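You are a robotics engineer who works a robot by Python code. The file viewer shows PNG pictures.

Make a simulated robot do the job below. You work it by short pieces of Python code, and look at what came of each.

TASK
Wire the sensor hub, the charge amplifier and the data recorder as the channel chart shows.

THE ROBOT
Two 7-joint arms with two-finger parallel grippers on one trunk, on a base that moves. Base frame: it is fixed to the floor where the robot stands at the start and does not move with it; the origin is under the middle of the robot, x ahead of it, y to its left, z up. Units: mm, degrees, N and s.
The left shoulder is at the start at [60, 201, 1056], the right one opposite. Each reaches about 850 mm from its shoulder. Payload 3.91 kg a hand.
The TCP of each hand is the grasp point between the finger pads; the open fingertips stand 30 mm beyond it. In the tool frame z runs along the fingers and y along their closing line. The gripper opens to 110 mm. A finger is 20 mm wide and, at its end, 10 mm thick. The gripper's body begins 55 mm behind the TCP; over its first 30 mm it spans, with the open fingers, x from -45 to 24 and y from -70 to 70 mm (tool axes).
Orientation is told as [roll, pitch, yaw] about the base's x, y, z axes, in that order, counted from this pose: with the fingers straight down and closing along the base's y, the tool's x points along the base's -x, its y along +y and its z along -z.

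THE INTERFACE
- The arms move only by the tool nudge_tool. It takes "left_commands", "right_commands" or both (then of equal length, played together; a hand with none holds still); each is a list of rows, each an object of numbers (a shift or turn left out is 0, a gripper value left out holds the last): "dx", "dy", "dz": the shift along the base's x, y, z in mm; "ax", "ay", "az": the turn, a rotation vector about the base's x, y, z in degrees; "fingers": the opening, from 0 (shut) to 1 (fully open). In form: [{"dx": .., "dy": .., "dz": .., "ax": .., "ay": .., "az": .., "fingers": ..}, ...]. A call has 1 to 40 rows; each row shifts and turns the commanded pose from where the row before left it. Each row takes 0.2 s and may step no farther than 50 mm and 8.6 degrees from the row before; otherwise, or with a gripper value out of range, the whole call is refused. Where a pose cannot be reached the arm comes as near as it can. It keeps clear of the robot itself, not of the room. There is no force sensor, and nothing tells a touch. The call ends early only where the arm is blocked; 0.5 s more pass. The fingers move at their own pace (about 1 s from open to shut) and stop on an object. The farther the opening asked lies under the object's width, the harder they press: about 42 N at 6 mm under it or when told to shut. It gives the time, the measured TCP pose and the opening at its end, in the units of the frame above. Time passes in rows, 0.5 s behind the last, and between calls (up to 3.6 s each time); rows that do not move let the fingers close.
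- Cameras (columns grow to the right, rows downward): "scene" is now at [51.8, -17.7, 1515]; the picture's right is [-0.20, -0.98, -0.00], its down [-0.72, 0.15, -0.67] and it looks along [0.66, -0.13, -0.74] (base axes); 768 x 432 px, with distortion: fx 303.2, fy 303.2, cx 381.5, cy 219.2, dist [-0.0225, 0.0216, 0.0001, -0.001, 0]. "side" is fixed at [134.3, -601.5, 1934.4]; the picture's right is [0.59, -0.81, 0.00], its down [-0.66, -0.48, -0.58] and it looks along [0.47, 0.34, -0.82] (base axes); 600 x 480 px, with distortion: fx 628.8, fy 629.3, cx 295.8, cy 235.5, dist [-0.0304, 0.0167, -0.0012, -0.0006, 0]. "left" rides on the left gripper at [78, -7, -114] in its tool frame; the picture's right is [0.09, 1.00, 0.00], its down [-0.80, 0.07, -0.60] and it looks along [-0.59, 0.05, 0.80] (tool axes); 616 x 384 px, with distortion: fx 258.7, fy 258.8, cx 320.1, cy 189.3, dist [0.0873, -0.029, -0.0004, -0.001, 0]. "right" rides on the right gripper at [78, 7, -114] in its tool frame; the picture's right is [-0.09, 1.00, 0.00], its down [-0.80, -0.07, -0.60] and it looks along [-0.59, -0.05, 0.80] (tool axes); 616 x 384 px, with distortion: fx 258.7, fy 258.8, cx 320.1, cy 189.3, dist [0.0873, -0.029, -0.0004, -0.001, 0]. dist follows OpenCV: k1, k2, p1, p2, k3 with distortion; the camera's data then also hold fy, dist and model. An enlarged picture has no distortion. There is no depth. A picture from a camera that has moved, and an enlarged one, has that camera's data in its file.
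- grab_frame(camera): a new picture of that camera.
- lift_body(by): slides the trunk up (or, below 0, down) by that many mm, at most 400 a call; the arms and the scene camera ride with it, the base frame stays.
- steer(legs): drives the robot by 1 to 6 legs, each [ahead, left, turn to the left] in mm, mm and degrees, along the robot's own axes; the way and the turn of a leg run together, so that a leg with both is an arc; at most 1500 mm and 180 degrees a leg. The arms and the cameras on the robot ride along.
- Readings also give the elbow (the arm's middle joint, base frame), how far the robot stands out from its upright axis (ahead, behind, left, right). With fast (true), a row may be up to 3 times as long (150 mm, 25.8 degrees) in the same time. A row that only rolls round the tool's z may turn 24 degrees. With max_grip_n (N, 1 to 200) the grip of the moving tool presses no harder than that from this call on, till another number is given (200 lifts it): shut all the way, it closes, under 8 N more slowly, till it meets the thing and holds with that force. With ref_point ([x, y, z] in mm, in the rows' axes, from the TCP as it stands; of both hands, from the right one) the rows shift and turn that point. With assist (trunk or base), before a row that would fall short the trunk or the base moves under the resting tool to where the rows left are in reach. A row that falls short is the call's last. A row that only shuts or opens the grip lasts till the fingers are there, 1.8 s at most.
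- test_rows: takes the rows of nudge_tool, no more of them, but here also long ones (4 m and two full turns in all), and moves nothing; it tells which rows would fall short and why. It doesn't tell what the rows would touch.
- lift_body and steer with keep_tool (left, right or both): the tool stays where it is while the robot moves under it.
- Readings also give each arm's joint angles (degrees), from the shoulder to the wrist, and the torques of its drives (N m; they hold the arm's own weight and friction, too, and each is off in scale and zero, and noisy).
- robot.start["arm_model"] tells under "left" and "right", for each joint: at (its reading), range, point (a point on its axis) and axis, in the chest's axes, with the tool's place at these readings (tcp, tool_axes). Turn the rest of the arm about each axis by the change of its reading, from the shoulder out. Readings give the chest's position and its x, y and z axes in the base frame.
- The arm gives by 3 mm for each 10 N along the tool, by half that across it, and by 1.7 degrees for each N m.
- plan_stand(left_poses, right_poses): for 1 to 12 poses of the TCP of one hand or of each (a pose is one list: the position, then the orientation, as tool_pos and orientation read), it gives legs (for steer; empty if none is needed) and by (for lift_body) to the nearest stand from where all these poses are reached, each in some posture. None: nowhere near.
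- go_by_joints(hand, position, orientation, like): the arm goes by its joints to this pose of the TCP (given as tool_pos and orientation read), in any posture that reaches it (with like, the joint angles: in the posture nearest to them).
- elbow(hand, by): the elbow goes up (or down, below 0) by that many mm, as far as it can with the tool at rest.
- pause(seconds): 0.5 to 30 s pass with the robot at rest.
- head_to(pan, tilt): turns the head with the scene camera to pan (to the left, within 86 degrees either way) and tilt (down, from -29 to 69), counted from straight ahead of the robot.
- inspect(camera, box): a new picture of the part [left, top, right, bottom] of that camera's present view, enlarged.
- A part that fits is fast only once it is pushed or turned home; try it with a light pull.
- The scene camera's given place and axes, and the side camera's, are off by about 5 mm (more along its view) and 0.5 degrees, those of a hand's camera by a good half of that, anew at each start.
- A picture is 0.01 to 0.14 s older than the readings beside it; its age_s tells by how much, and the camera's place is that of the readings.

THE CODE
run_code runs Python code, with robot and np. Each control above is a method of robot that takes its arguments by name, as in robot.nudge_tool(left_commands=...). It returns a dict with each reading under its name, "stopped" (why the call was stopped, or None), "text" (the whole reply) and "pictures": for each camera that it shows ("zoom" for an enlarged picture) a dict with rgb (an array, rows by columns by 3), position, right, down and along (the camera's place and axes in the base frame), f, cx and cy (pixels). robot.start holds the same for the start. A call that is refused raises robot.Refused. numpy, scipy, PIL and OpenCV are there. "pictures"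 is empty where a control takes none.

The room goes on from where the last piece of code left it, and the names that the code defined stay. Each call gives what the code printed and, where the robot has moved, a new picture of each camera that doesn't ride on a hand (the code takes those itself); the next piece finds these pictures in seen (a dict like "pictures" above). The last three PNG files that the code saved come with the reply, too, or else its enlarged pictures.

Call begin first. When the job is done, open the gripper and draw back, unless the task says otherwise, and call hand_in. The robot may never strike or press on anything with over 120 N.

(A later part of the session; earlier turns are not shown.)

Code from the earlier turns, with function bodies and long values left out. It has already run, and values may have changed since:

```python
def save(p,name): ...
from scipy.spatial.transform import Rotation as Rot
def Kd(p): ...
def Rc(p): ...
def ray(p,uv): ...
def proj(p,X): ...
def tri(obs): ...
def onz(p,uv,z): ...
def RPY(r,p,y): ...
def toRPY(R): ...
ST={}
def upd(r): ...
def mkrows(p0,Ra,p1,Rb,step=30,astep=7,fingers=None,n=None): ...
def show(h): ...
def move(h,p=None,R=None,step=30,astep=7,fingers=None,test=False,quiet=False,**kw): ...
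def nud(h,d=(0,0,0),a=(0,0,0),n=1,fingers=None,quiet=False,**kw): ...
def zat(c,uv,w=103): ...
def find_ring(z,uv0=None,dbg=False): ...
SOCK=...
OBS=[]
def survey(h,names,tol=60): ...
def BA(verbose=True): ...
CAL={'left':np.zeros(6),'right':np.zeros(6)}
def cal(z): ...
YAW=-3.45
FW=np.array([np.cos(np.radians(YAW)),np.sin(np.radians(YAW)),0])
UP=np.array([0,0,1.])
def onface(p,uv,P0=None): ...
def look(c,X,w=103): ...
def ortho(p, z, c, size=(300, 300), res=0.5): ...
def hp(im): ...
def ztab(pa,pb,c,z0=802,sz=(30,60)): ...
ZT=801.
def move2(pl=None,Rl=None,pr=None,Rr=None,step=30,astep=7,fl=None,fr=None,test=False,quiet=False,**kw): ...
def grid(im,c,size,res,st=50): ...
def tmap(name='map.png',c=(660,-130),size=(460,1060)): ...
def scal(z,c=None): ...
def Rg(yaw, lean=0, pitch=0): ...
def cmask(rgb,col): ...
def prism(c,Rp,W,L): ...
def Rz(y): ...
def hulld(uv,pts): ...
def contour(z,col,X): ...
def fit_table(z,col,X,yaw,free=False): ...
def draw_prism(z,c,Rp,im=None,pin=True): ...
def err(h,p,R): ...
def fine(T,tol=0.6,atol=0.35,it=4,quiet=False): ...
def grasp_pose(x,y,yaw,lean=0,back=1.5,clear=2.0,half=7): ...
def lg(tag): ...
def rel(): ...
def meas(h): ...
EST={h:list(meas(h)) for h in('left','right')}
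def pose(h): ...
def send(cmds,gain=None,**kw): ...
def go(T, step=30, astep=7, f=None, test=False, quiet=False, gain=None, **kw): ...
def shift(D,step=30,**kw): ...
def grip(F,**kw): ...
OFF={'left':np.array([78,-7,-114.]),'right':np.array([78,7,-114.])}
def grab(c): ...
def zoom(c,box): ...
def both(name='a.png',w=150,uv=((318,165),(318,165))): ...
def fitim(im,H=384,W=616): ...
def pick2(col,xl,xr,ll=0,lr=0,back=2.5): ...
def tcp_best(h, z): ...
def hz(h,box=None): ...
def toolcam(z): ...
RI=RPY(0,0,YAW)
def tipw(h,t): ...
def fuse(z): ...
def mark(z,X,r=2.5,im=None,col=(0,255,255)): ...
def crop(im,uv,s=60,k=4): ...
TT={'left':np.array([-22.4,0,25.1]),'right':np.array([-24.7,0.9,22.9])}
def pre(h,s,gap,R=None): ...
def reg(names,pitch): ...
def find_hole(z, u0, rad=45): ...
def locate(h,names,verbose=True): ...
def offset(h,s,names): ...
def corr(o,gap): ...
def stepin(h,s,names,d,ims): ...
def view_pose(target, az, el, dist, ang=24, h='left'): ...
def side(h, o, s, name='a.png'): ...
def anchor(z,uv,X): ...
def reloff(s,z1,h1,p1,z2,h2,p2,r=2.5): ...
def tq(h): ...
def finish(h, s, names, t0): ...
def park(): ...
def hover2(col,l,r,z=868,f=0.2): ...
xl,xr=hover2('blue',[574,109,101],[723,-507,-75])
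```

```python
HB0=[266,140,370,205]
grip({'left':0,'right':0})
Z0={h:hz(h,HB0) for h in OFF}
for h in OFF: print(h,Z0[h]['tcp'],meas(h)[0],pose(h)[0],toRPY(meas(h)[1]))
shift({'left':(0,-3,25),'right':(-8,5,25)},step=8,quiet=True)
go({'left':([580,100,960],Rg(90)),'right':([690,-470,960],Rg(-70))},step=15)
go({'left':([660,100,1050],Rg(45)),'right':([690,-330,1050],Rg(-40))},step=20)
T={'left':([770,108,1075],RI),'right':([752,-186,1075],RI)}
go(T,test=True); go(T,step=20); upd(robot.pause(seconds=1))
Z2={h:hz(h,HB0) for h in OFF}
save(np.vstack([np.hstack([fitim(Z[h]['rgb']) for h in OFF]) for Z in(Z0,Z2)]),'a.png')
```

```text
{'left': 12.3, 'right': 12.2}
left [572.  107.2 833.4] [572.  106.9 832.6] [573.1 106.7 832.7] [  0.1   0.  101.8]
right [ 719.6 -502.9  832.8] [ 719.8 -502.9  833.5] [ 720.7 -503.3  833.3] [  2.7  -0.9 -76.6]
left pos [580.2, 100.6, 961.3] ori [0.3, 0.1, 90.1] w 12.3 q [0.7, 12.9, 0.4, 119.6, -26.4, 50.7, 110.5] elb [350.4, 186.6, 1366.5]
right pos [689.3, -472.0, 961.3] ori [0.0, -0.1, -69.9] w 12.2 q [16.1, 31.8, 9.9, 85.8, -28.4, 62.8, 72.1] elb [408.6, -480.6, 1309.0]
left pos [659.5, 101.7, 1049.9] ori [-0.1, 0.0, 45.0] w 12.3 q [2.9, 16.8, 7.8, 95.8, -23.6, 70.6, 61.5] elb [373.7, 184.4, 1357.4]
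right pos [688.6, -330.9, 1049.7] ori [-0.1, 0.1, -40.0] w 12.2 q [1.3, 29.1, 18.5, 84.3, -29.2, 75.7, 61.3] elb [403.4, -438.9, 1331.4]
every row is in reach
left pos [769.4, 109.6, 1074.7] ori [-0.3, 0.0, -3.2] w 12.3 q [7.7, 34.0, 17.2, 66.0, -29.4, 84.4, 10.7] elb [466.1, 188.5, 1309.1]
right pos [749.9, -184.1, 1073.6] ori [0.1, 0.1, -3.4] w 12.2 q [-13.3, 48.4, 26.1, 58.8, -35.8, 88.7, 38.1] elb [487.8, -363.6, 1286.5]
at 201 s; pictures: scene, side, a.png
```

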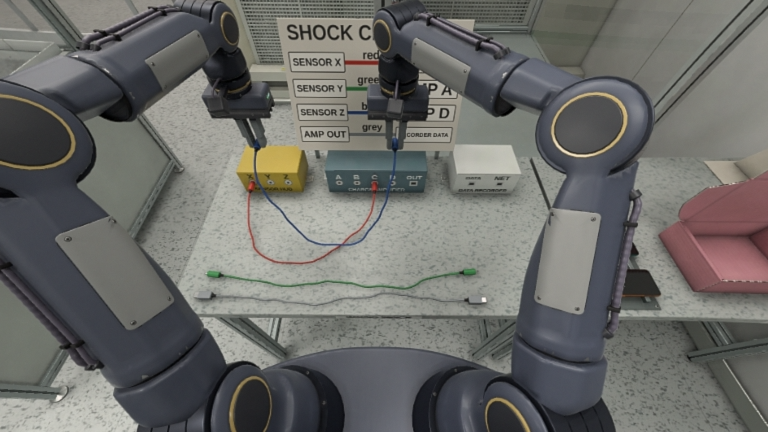

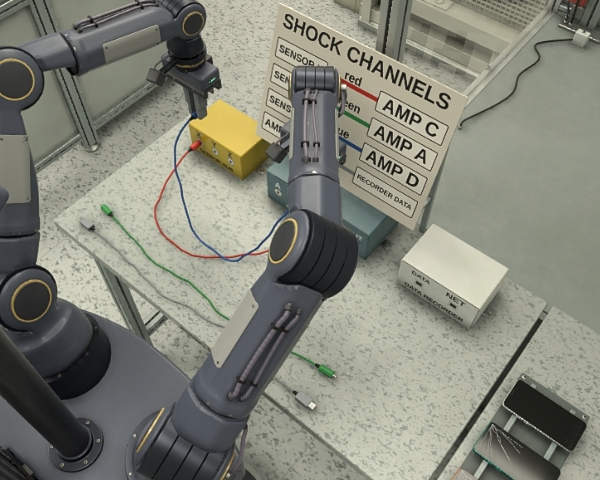

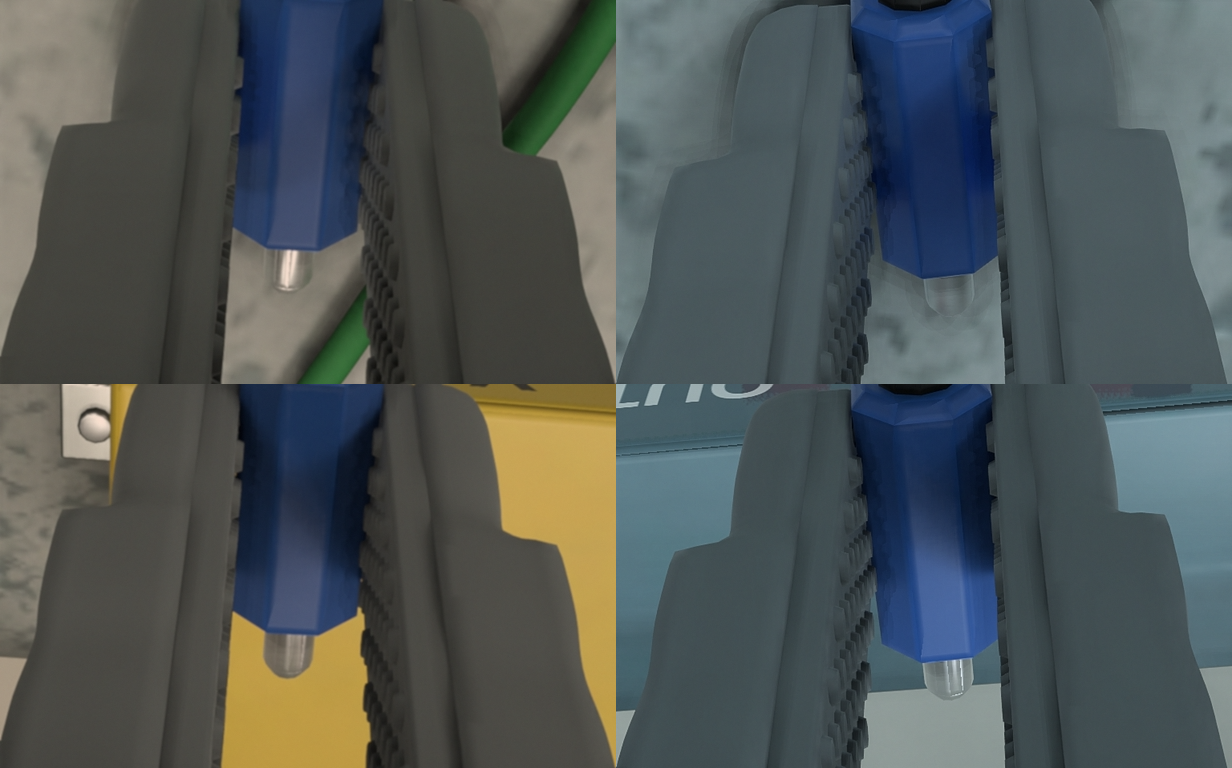

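```python
BIAS={'left':-0.1,'right':-1.5}
def inhand(h,uv,half=7):
    o,v=ray(toolcam(Z2[h]),uv); n=Z0[h]['tool'][1].T@UP; d=ZT+half-BIAS[h]-Z0[h]['tcp'][2]
    TT[h]=o+v*(d-o@n)/(v@n); print(h,TT[h])
inhand('left',(288.5,269)); inhand('right',(333,291))
RL=RI; RR=RPY(0,-0.9,YAW)
pl,_=pre('left','Z',30); pr,_=pre('right','D',30,RR)
go({'left':(pl+UP*90,RL),'right':(pr+UP*90,RR)},step=12,quiet=True)
go({'left':pre('left','Z',12),'right':pre('right','D',12,RR)},step=12); upd(robot.pause(seconds=.5))
ol=offset('left','Z','XYZA'); orr=offset('right','D','ABCD')
shift({'left':corr(ol,5),'right':corr(orr,5)},step=4,quiet=True); upd(robot.pause(seconds=.5))
ol=offset('left','Z','XYZA'); orr=offset('right','D','ABCD')
T0={h:tq(h) for h in OFF}; print(T0)
Z3={h:hz(h) for h in OFF}
save(np.vstack([np.hstack([grab('left')['rgb'],grab('right')['rgb']]),np.hstack([fitim(Z3[h]['rgb']) for h in OFF])]),'a.png')
```

```text
left [-22.3   0.1  25.3]
right [-25.1   1.4  23.8]
left pos [800.9, 107.2, 870.9] ori [-0.2, 0.1, -3.3] w 12.3 q [12.5, 52.2, 12.5, 71.1, -34.6, 60.5, 13.4] elb [540.4, 184.8, 1229.9]
right pos [779.3, -187.4, 868.3] ori [0.1, -1.3, -3.5] w 12.2 q [-6.6, 64.3, 21.5, 66.9, -44.1, 64.1, 41.8] elb [548.7, -360.1, 1205.7]
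left ['Y', 'A'] corr [-0.79, 1.28, 0.36] res px [0.4, -0.5, -0.1, 0.4]
   Z gap,left,up [12.61, 0.94, -0.06] ori [-0.2  0.1 -3.3]
right ['A', 'B'] corr [-0.99, -0.11, -0.58] res px [0.3, 0.7, -0.3, -0.9]
   D gap,left,up [13.44, 0.74, -2.22] ori [-0.  -1.3 -3.5]
left ['Y', 'A'] corr [-0.46, 1.24, 0.32] res px [0.3, -0.7, -0.1, 0.6]
   Z gap,left,up [4.61, -0.21, 0.09] ori [-0.2  0.1 -3.3]
right ['A', 'B'] corr [-0.27, -0.49, -0.82] res px [-0.0, 1.3, -0.1, -1.4]
   D gap,left,up [4.39, -1.27, 0.12] ori [-0.  -1.3 -3.5]
{'left': -0.01, 'right': 0.11}
at 208 s; pictures: scene, side, a.png
```

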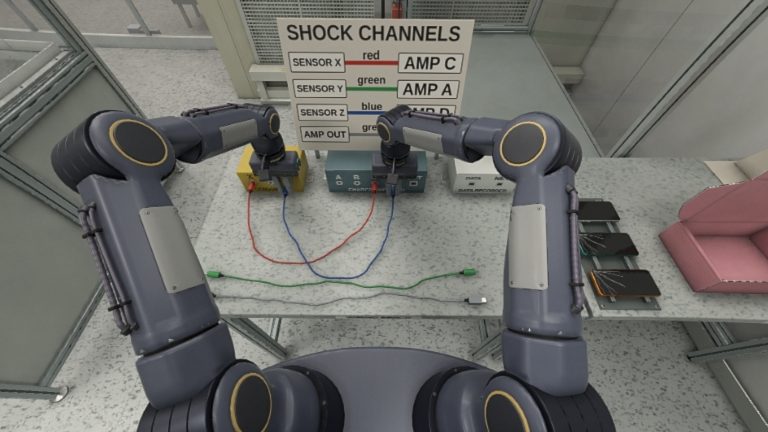

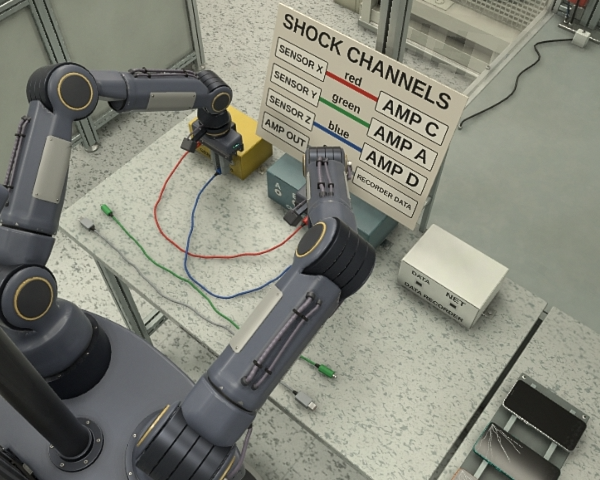

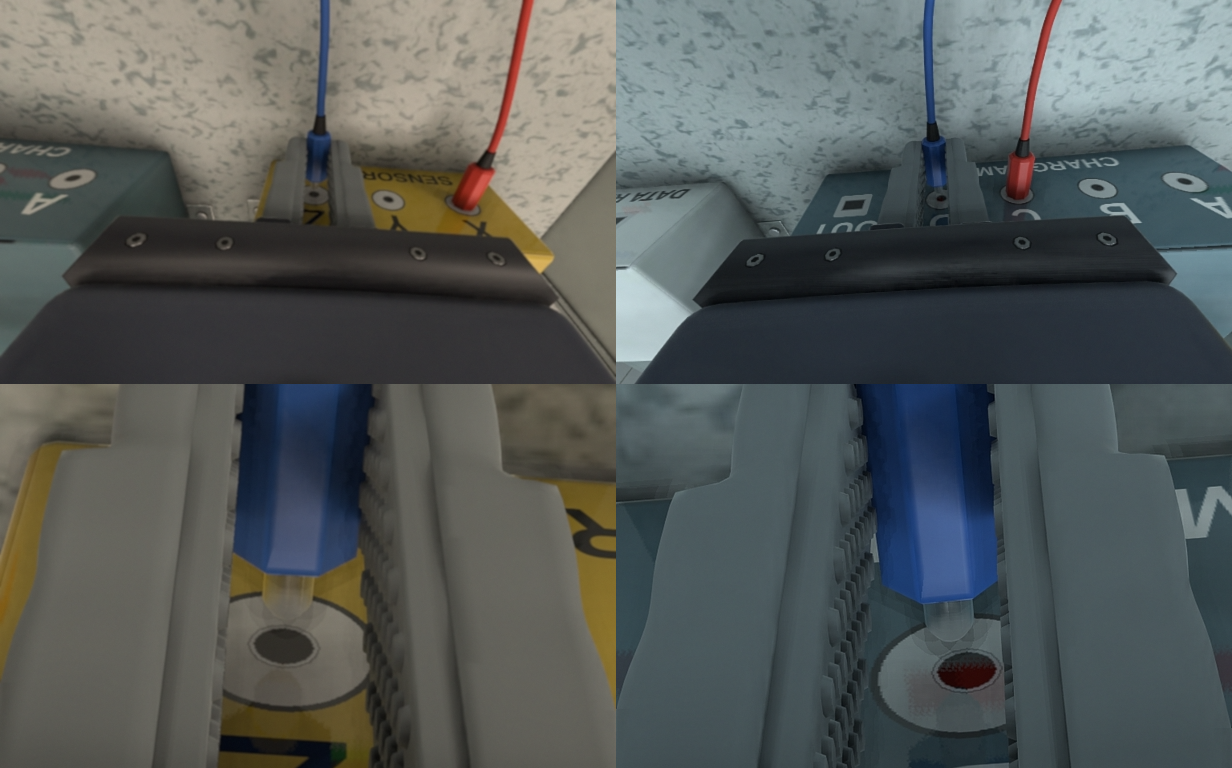

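```python
CAMR={}
for h in OFF:
    Ms=[z['tool'][1].T@Rc(cal(z)) for hh,n,z,e in OBS if hh==h]
    r_=Rot.from_matrix(np.array(Ms)); CAMR[h]=r_.mean().as_matrix(); print(h,np.round((r_*r_.mean().inv()).as_rotvec(degrees=True).std(0),3).tolist())
def toolcam(z):
    q=dict(z); h=z['cam']; q['position']=OFF[h]+CAL[h][:3]
    for i,k in enumerate(('right','down','along')): q[k]=CAMR[h][:,i]
    return q
_loc=locate
def locate(h,names,verbose=True):
    L=_loc(h,names,verbose)
    if L is None: return None
    cp=L[0]+L[1]@(OFF[h]+CAL[h][:3]); R=Rc(cal(grab(h)))@CAMR[h].T
    return cp-R@(OFF[h]+CAL[h][:3]),R
inhand('left',(288.5,269)); inhand('right',(333,291))
ol=offset('left','Z','XYZA'); orr=offset('right','D','ABCD')
ims=[]
ol=stepin('left','Z','XYZA',corr(ol,1.5),ims)
ol=stepin('left','Z','XYZA',corr(ol,-1.5),ims)
ol=stepin('left','Z','XYZA',FW*2.5,ims)
save(np.hstack(ims),'a.png')
```

```text
left [0.085, 0.083, 0.041]
right [0.078, 0.047, 0.066]
left [-22.4   0.2  25.3]
right [-25.    1.3  23.8]
left ['Y', 'A'] corr [-0.46, 1.24, 0.32] res px [0.3, -0.7, -0.1, 0.6]
   Z gap,left,up [4.58, -0.23, 0.05] ori [-0.2  0.1 -3.3]
right ['A', 'B'] corr [-0.27, -0.49, -0.82] res px [-0.0, 1.3, -0.1, -1.4]
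   D gap,left,up [4.83, -1.38, -0.14] ori [-0.  -1.2 -3.5]
left ['Y', 'A'] corr [-0.65, 1.09, 0.46] res px [0.3, 0.3, -0.0, -0.3]
   Z gap,left,up [1.76, 0.67, -0.13] ori [-0.3  0.2 -3.3]
   cmd-meas fw -0.7 tq [-7.43, -18.97, 3.06, -6.3, 0.06, -0.01, -0.14]
left ['Y', 'A'] corr [-0.51, 1.6, 0.06] res px [0.3, 0.4, 0.0, -0.4]
   Z gap,left,up [-1.02, -0.09, 0.38] ori [-0.3  0.1 -3.3]
   cmd-meas fw 0.3 tq [-7.53, -18.07, 2.96, -6.47, 0.05, -0.41, -0.14]
left ['Y', 'A'] corr [-1.0, 1.08, 0.01] res px [0.2, 1.2, 0.0, -1.2]
   Z gap,left,up [-2.05, -0.1, 0.47] ori [-0.3  0.3 -3.7]
   cmd-meas fw 1.5 tq [-7.75, -18.79, 2.98, -7.45, -0.11, -0.74, -0.13]
at 211 s; pictures: scene, side, a.png
```

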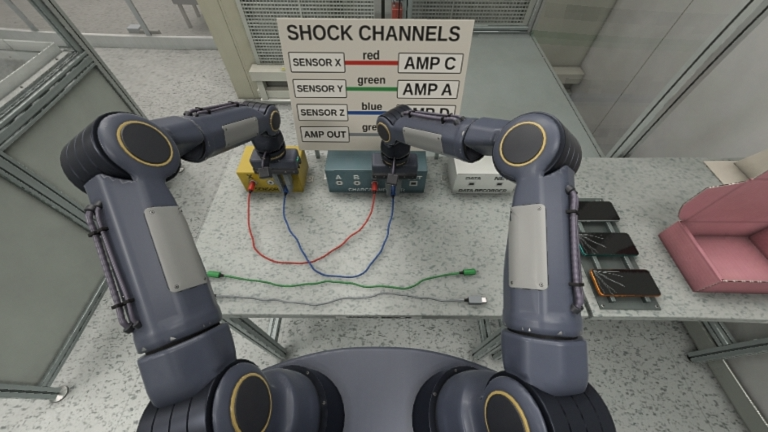

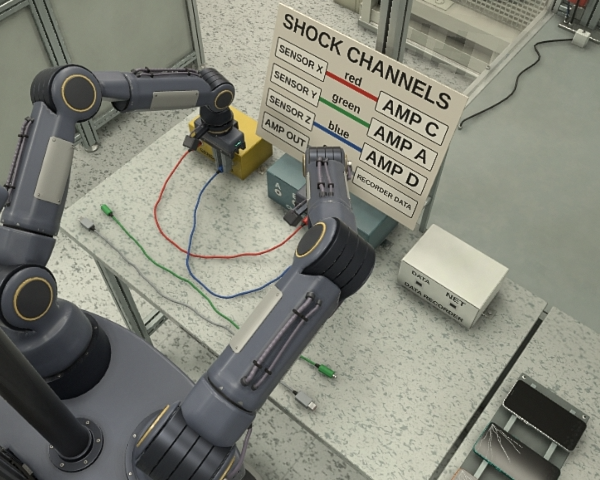

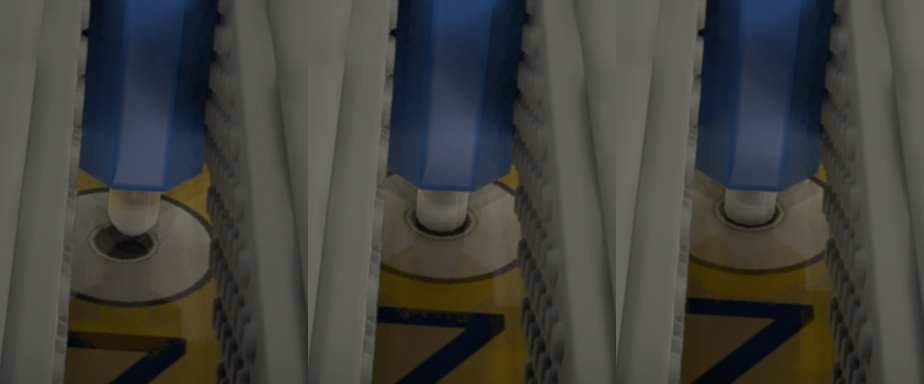

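```python
def home(h,s,names,t0,lim=4.8,depth=9.3,n=9):
    ims=[]
    for i in range(n):
        o=stepin(h,s,names,FW*2.5,ims)
        if t0-tq(h)>lim: break
    ok=o[0]<-depth and t0-tq(h)>lim; print('HOME' if ok else 'NOT HOME'); return ok,np.hstack(ims[-4:])
ok,im=home('left','Z','XYZA',T0['left']); save(im,'a.png')
if ok: save(finish('left','Z','XYZA',T0['left']),'b.png')
```

```text
left ['Y', 'A'] corr [-0.69, 1.38, 0.83] res px [0.3, 0.6, -0.1, -0.5]
   Z gap,left,up [-4.15, -0.08, 0.31] ori [-0.1  0.6 -3.7]
   cmd-meas fw 2.5 tq [-8.28, -18.14, 3.47, -8.38, -0.16, -1.69, -0.16]
NOTE left off by [-3.7  1.2  0.8]
left ['Y', 'A'] corr [-1.74, 0.85, 0.25] res px [0.2, 1.1, -0.1, -1.2]
   Z gap,left,up [-4.73, -0.11, 0.48] ori [-0.2  0.8 -3.6]
   cmd-meas fw 3.7 tq [-8.45, -18.1, 3.68, -8.95, -0.2, -2.14, -0.15]
left ['Y'] corr [-0.56, 1.52, 0.17] res px [0.3, -0.1]
   Z gap,left,up [-8.86, 0.05, 0.15] ori [-0.2  0.7 -3.7]
   cmd-meas fw 2.7 tq [-8.29, -18.35, 3.54, -8.36, -0.16, -1.88, -0.15]
NOTE left off by [-3.5  0.7  0.3]
left ['Y'] corr [-0.7, 1.09, -0.07] res px [0.2, -0.1]
   Z gap,left,up [-9.76, 0.11, -0.11] ori [-0.1  0.8 -3.6]
   cmd-meas fw 3.5 tq [-8.48, -18.11, 3.66, -8.8, -0.25, -2.17, -0.15]
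NOTE left off by [-5.8  0.9  0.4]
left ['Y'] corr [-1.67, 2.08, -0.34] res px [0.4, -0.3]
   Z gap,left,up [-9.86, 0.18, -0.22] ori [-0.2  1.2 -3.7]
   cmd-meas fw 5.7 tq [-9.15, -19.66, 4.06, -10.95, -0.52, -3.22, -0.17]
NOTE left off by [-8.1  1.   0.5]
left ['Y'] corr [-1.44, 1.48, -0.39] res px [0.3, -0.3]
   Z gap,left,up [-9.82, 0.17, -0.22] ori [-0.2  1.6 -3.7]
   cmd-meas fw 8.1 tq [-9.69, -20.21, 4.46, -12.81, -0.76, -4.42, -0.18]
NOTE left off by [-10.8   0.6  -0.2]
left ['Y'] corr [-2.33, 1.83, -0.81] res px [0.4, -0.4]
   Z gap,left,up [-10.52, 0.38, -1.27] ori [-0.1  1.9 -3.6]
   cmd-meas fw 10.7 tq [-10.18, -19.98, 4.69, -13.8, -0.9, -5.87, -0.16]
HOME
left ['Y', 'A'] corr [-0.24, 1.15, -0.02] res px [0.1, 0.8, 0.1, -0.7]
   Z gap,left,up [-9.54, -0.07, -0.11] ori [ 0.  -0.2 -3.4]
pull torque 0.7
NOTE left off by [-5.5  1.3  0. ]
press -2.66
rest -0.46
{'left': 29.3}
at 230 s; pictures: scene, side, a.png, b.png
```

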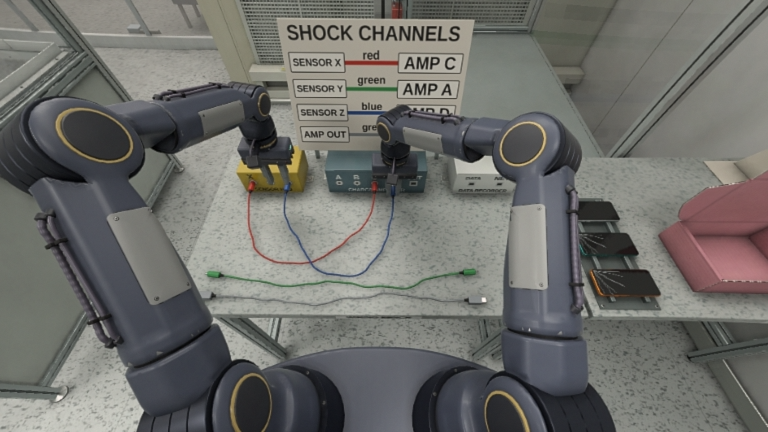

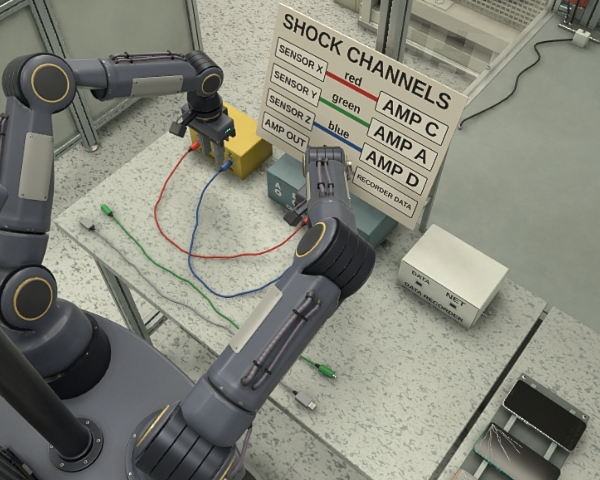

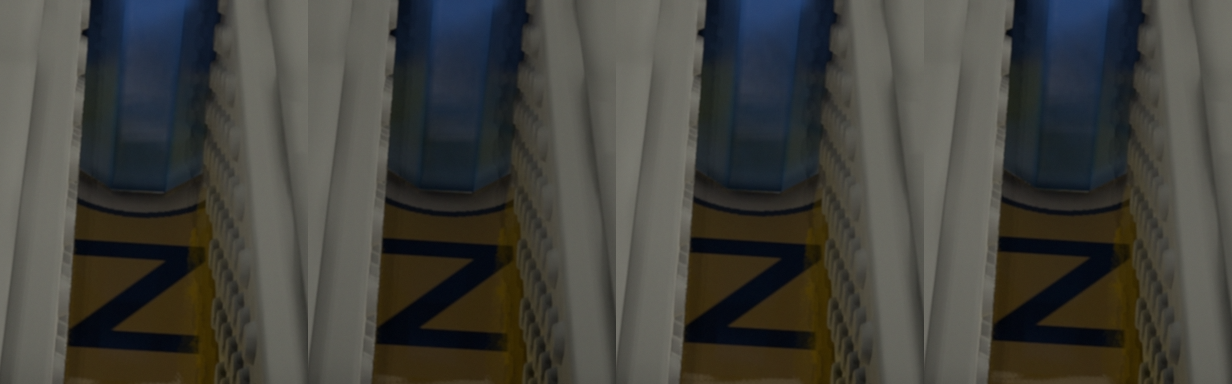

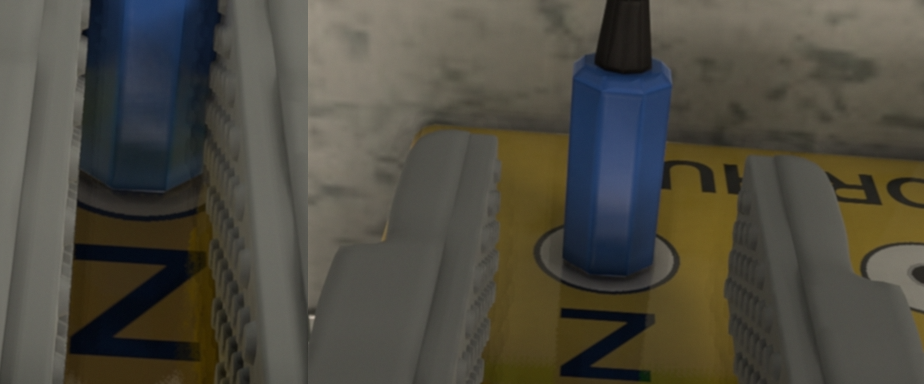

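```python
V=view_pose(SOCK['D']-FW*5,-70,27,310,ang=19); print(V[0],toRPY(V[1]))
go({'left':([745,70,970],RPY(0,-20,-35))},quiet=True); go({'left':V},step=20)
orr=offset('right','D','ABCD'); shift({'right':corr(orr,4.5)},quiet=True); upd(robot.pause(seconds=.5)); orr=offset('right','D','ABCD')
zo,zh=side('right','left','D')
```

```text
[773.  -54.2 959. ] [ -0. -44. -70.]
left pos [773.6, -54.6, 958.9] ori [-0.1, -44.1, -70.4] w 29.3 q [34.0, 50.9, 51.4, 91.2, -27.8, 36.5, -51.1] elb [499.3, 273.8, 1206.1]
right ['A', 'B'] corr [-1.0, -0.49, -0.75] res px [0.3, 1.1, -0.4, -1.4]
   D gap,left,up [4.84, -1.26, -0.19] ori [-0.  -1.2 -3.5]
right ['A', 'B'] corr [-1.03, -0.04, -0.35] res px [0.3, 0.8, -0.4, -1.0]
   D gap,left,up [5.35, -0.74, 0.2] ori [-0.  -1.1 -3.6]
at 234 s; pictures: scene, side, a.png
```

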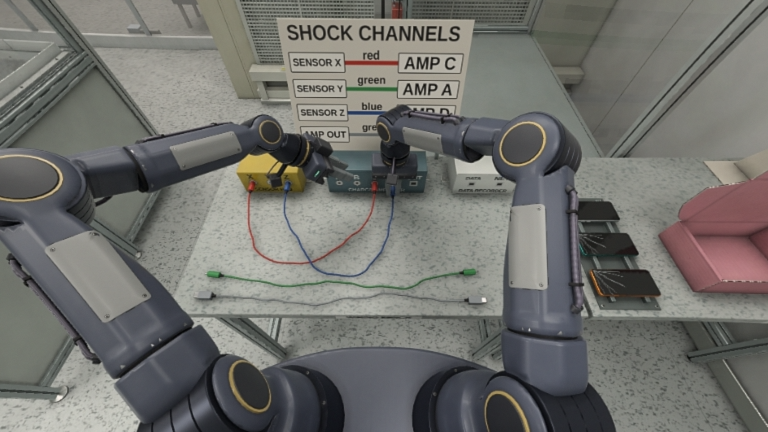

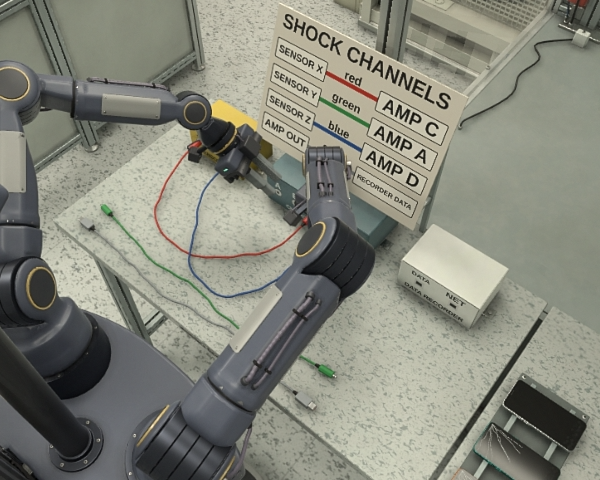

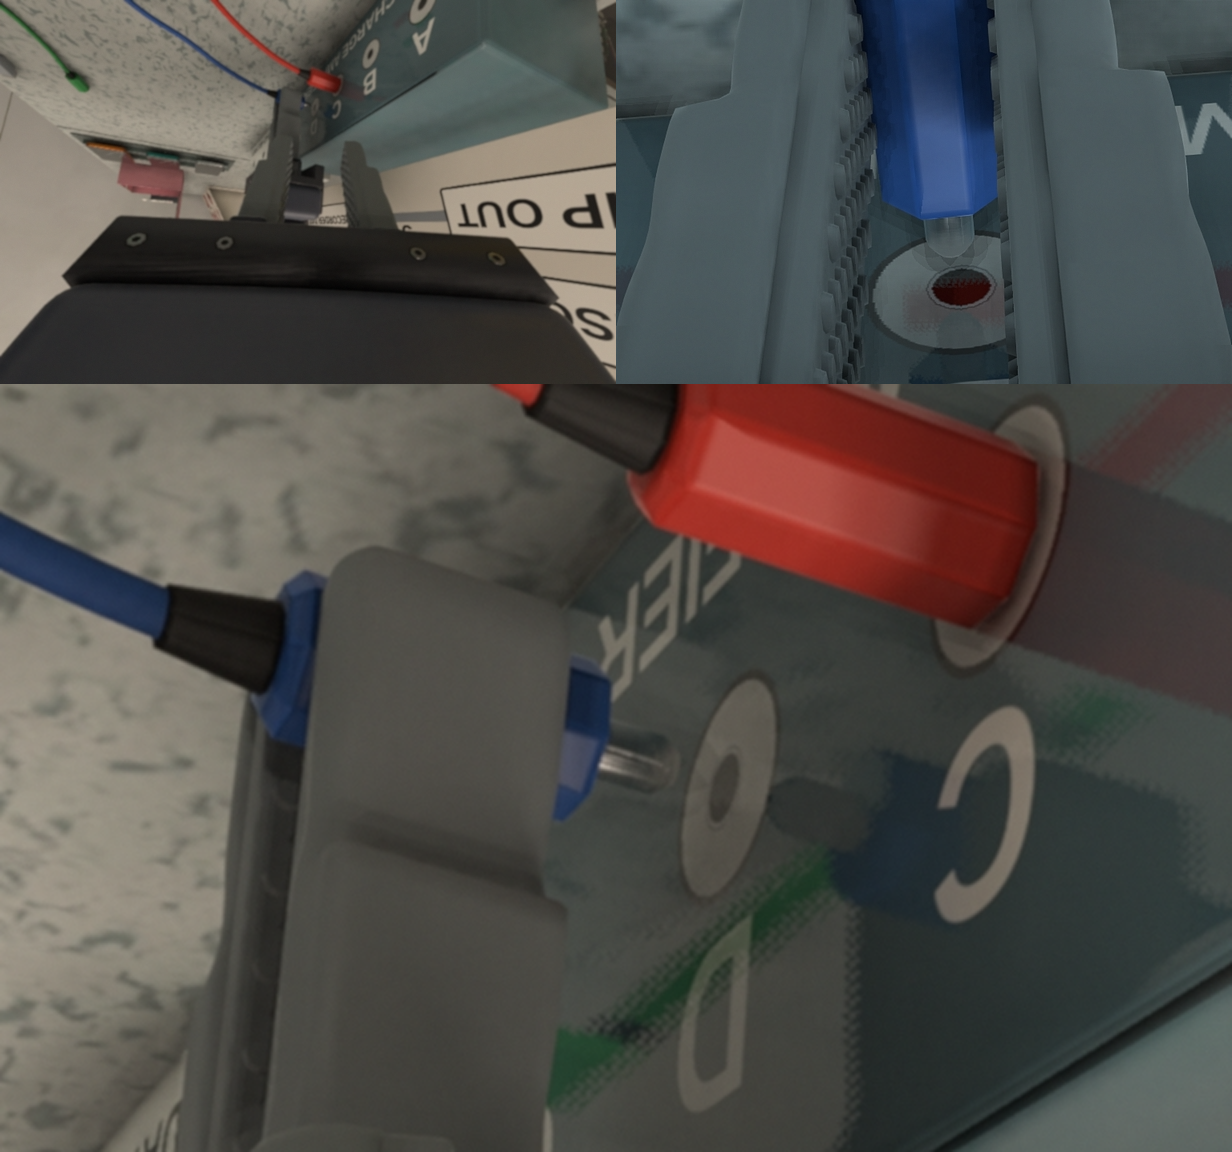

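```python
o=reloff('D',zh,(345.5,287),(333,233),zo,(725/2,(787-384)/2),(657/2,(763-384)/2))
ims=[]
orr=stepin('right','D','ABCD',corr((o+orr)/2,1.5),ims)
orr=stepin('right','D','ABCD',corr(orr,-1.5),ims)
orr=stepin('right','D','ABCD',FW*2.5,ims)
save(np.hstack(ims),'a.png')
```

```text
two-view gap,left,up [4.39, -0.83, -0.97] [0.19, 0.19]
right ['A', 'B'] corr [-0.68, -0.63, -0.67] res px [0.2, 1.0, -0.4, -1.2]
   D gap,left,up [1.27, 0.33, 0.57] ori [-0.  -1.2 -3.6]
   cmd-meas fw -0.0 tq [-7.53, -14.5, 3.8, -3.88, 0.0, 0.14, 0.0]
right ['A', 'B'] corr [-0.66, -0.06, -0.66] res px [0.0, 0.9, -0.1, -1.1]
   D gap,left,up [-1.34, 0.03, 0.8] ori [-0.1 -1.  -3.6]
   cmd-meas fw 0.1 tq [-8.4, -14.51, 4.15, -4.68, -0.02, -0.77, -0.03]
right ['A', 'B'] corr [-1.5, 0.18, -0.87] res px [0.2, 0.8, -0.2, -1.2]
   D gap,left,up [-2.18, -0.05, 1.12] ori [-0.2 -0.9 -3.6]
   cmd-meas fw 2.2 tq [-8.43, -14.55, 3.82, -5.38, -0.2, -1.22, -0.03]
at 238 s; pictures: scene, side, a.png
```

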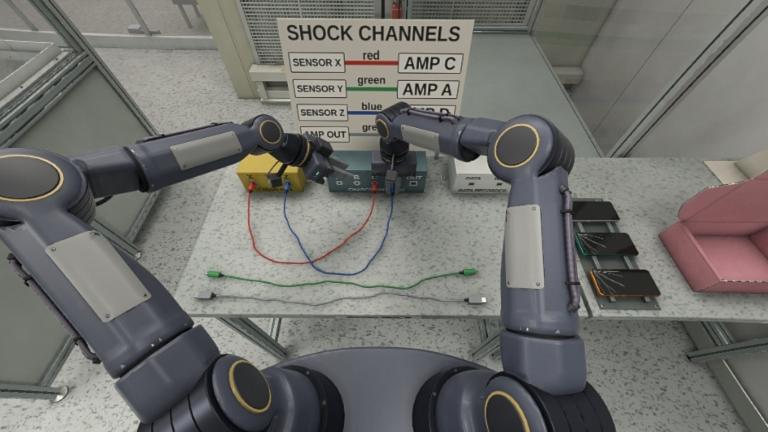

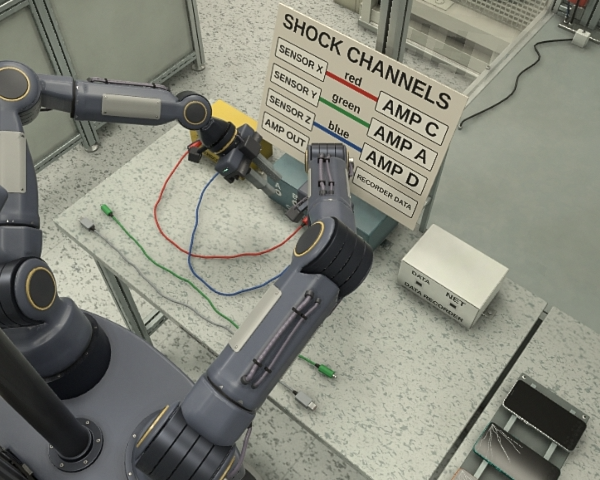

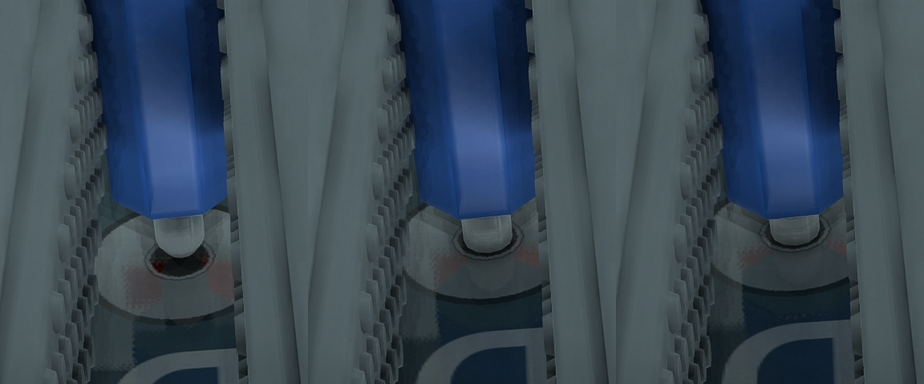

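```python
BIAS['right']=-0.4; inhand('right',(333,291))
shift({'right':UP*0.7},quiet=True,gain=0)
ok,im=home('right','D','ABCD',T0['right']); save(im,'a.png')
if ok: save(finish('right','D','ABCD',T0['right']),'b.png')
```

```text
right [-25.8   1.2  24.9]
right ['A', 'B'] corr [-1.81, 0.01, -0.78] res px [0.3, 0.7, -0.4, -1.1]
   D gap,left,up [-4.6, 0.12, -0.42] ori [-0.2 -0.7 -3.6]
   cmd-meas fw 3.1 tq [-8.08, -14.93, 3.65, -6.23, -0.4, -1.83, -0.06]
NOTE right off by [-4.6 -0.   0.4]
right ['A', 'B'] corr [-1.49, -0.46, -1.28] res px [0.1, 1.0, -0.3, -1.3]
   D gap,left,up [-6.03, 0.14, -0.49] ori [-0.2 -0.4 -3.6]
   cmd-meas fw 4.6 tq [-7.9, -15.66, 3.76, -7.76, -0.71, -2.92, -0.07]
right ['A', 'B'] corr [-2.25, 0.26, -0.94] res px [0.3, 0.7, -0.3, -1.2]
   D gap,left,up [-8.77, 0.11, -0.42] ori [-0.2 -0.6 -3.6]
   cmd-meas fw 2.9 tq [-8.25, -15.52, 3.8, -7.01, -0.55, -2.45, -0.06]
NOTE right off by [-4.1 -0.6  0.5]
right ['A', 'B'] corr [-2.31, -0.12, -1.67] res px [0.1, 1.0, -0.2, -1.5]
   D gap,left,up [-10.48, 0.19, -0.61] ori [-0.2 -0.5 -3.5]
   cmd-meas fw 4.0 tq [-8.0, -15.53, 3.58, -7.59, -0.69, -2.88, -0.01]
NOTE right off by [-6.3 -0.5  0.7]
right ['A', 'B'] corr [-2.29, -0.01, -0.97] res px [0.4, 0.7, -0.4, -1.1]
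   D gap,left,up [-10.34, 0.21, -0.69] ori [-0.3  0.1 -3.5]
   cmd-meas fw 6.3 tq [-7.73, -16.31, 3.31, -10.69, -1.31, -5.32, -0.07]
HOME
right ['A', 'B'] corr [-0.4, -0.56, -0.81] res px [0.0, 1.1, -0.1, -1.3]
   D gap,left,up [-10.31, 0.07, -0.34] ori [-0.  -1.7 -3.6]
pull torque 1.32
NOTE right off by [-3.5 -1.1  0.6]
press -2.78
rest 0.17
{'right': 29.5}
at 255 s; pictures: scene, side, a.png, b.png
```

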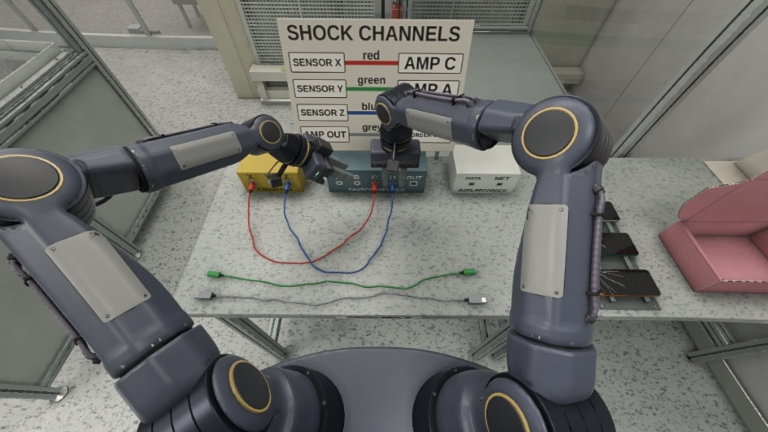

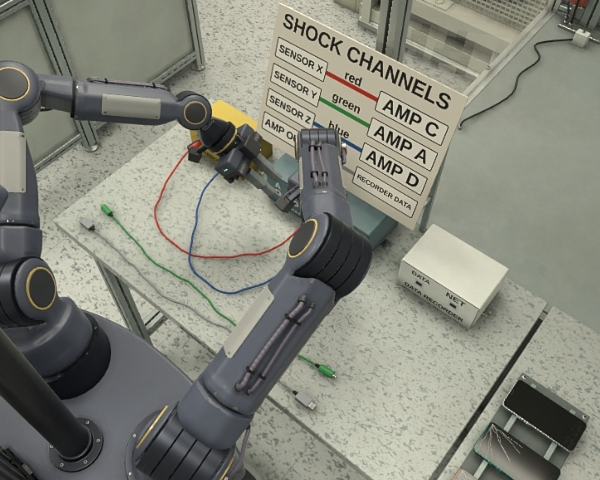

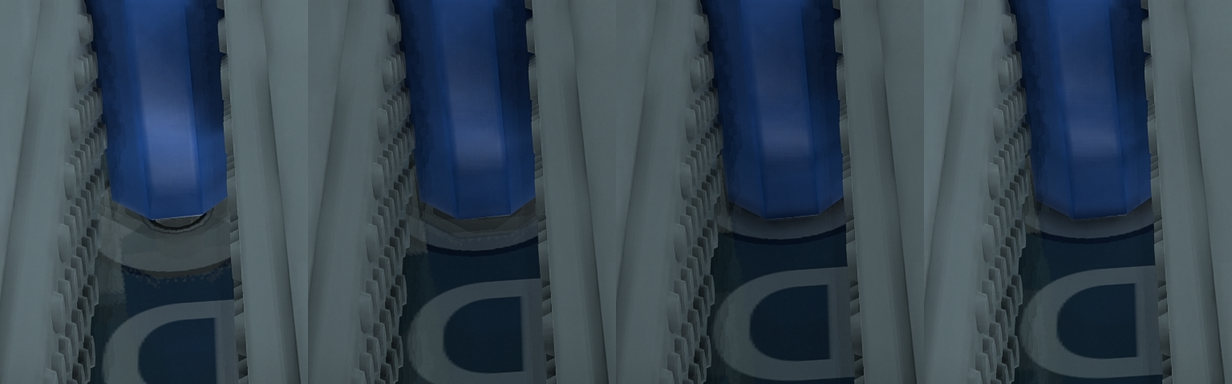

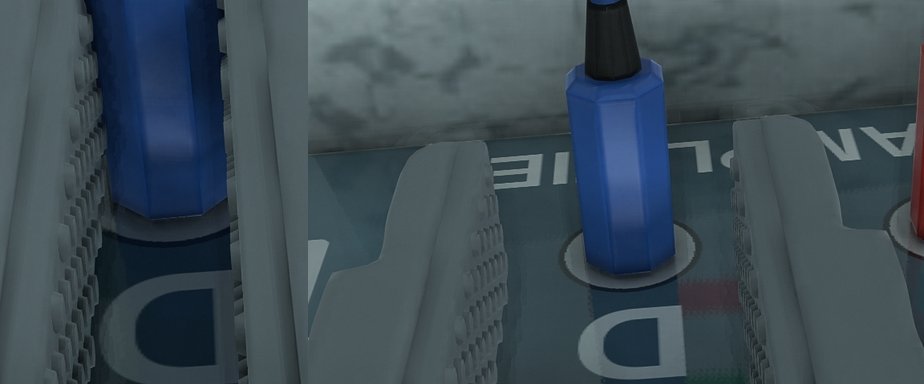

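```python
BIAS['right']=-0.9
go({'left':([720,60,1000],RPY(0,-20,-30)),'right':([720,-260,1000],RI)},quiet=True)
go({'left':([620,200,1000],RPY(0,0,30)),'right':([620,-420,1000],RPY(0,0,-40))},quiet=True)
r=upd(robot.steer(legs=[[12,90,0]])); upd(robot.pause(seconds=1)); print(ST['robot x, y, heading'],ST['stands out'])
EST={h:list(meas(h)) for h in OFF}
xl,xr=hover2('green',[581,266,82],[555,-364,-89],f=0.23)
```

```text
[216.1, -29.0, -3.5] [491.0, 287.0, 406.0, 412.0]
every row is in reach
left pos [580.4, 267.4, 866.3] ori [0.1, -0.2, 81.7] w 25.5 q [18.5, 22.1, -2.3, 123.5, -35.6, 32.1, 94.7] elb [415.9, 301.6, 1336.5]
right pos [554.0, -363.5, 868.6] ori [0.1, -0.4, -89.0] w 25.1 q [18.8, 23.1, 1.1, 122.3, -37.5, 33.7, 99.1] elb [380.4, -391.0, 1331.0]
[581.3 263.4  79.4] 1.164204353369712 [ 557.7 -365.1  -87.9] 0.8857306892272163
at 266 s; pictures: scene, side, a.png
```

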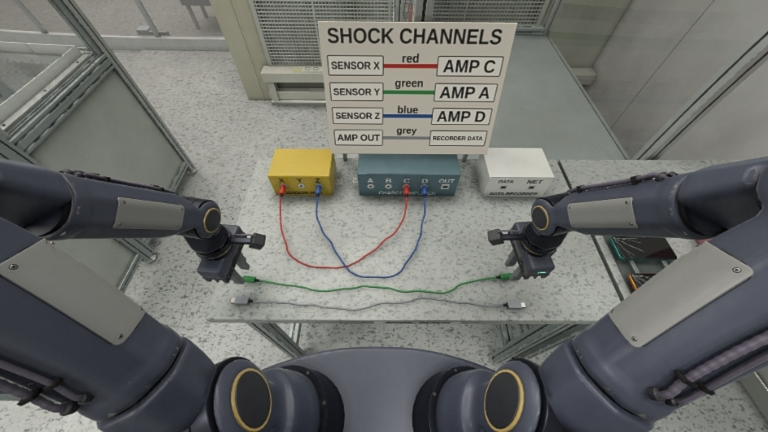

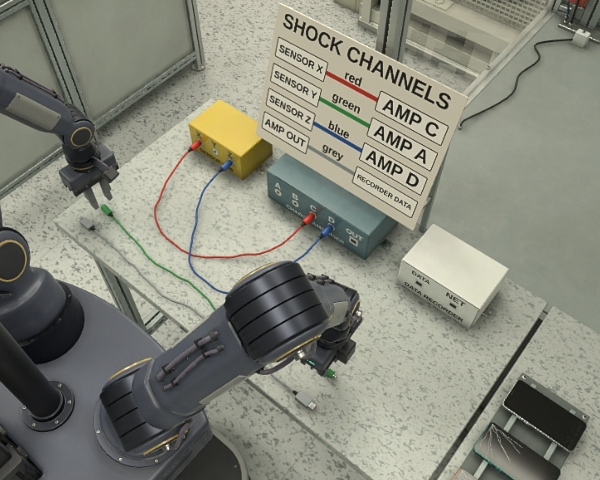

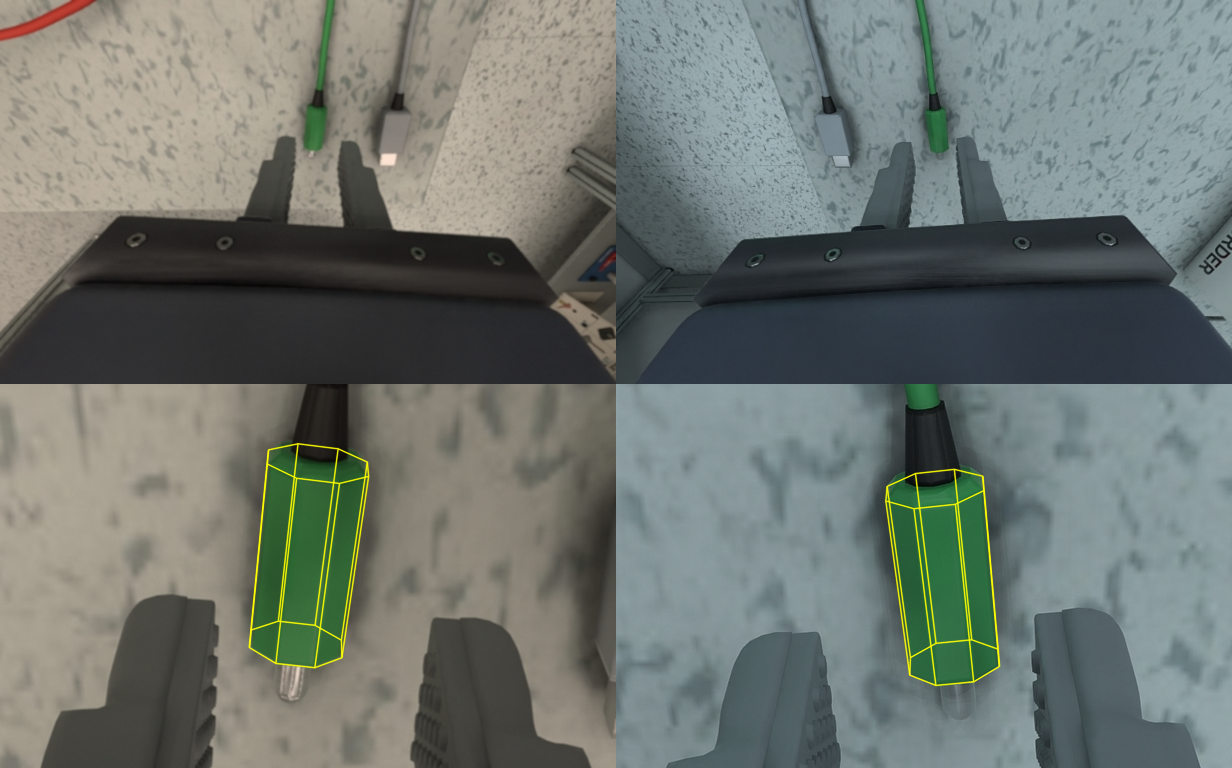

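```python
GZ1={'left':fuse(look('left',[529,277,807],130)),'right':fuse(look('right',[488,-367,807],130))}
save(np.hstack([fitim(GZ1[h]['rgb']) for h in OFF]),'b.png')
_=pick2('green',xl,xr,back=3.0)
```

```text
left [581.3 263.4  79.4] -> [580.6 263.   79.6] 0.88
right [ 557.7 -365.1  -87.9] -> [ 555.2 -364.1  -87.9] 0.93
left pos [579.1, 259.4, 833.1] ori [-0.3, -0.1, 79.6] w 25.5 q [16.7, 27.9, -5.5, 124.3, -40.0, 25.4, 97.7] elb [446.5, 302.7, 1320.4]
right pos [556.2, -361.8, 834.6] ori [0.0, 0.2, -88.0] w 25.1 q [20.0, 29.2, 0.2, 121.8, -42.3, 28.5, 102.2] elb [411.5, -403.1, 1315.3]
at 268 s; pictures: scene, side, b.png, a.png
```

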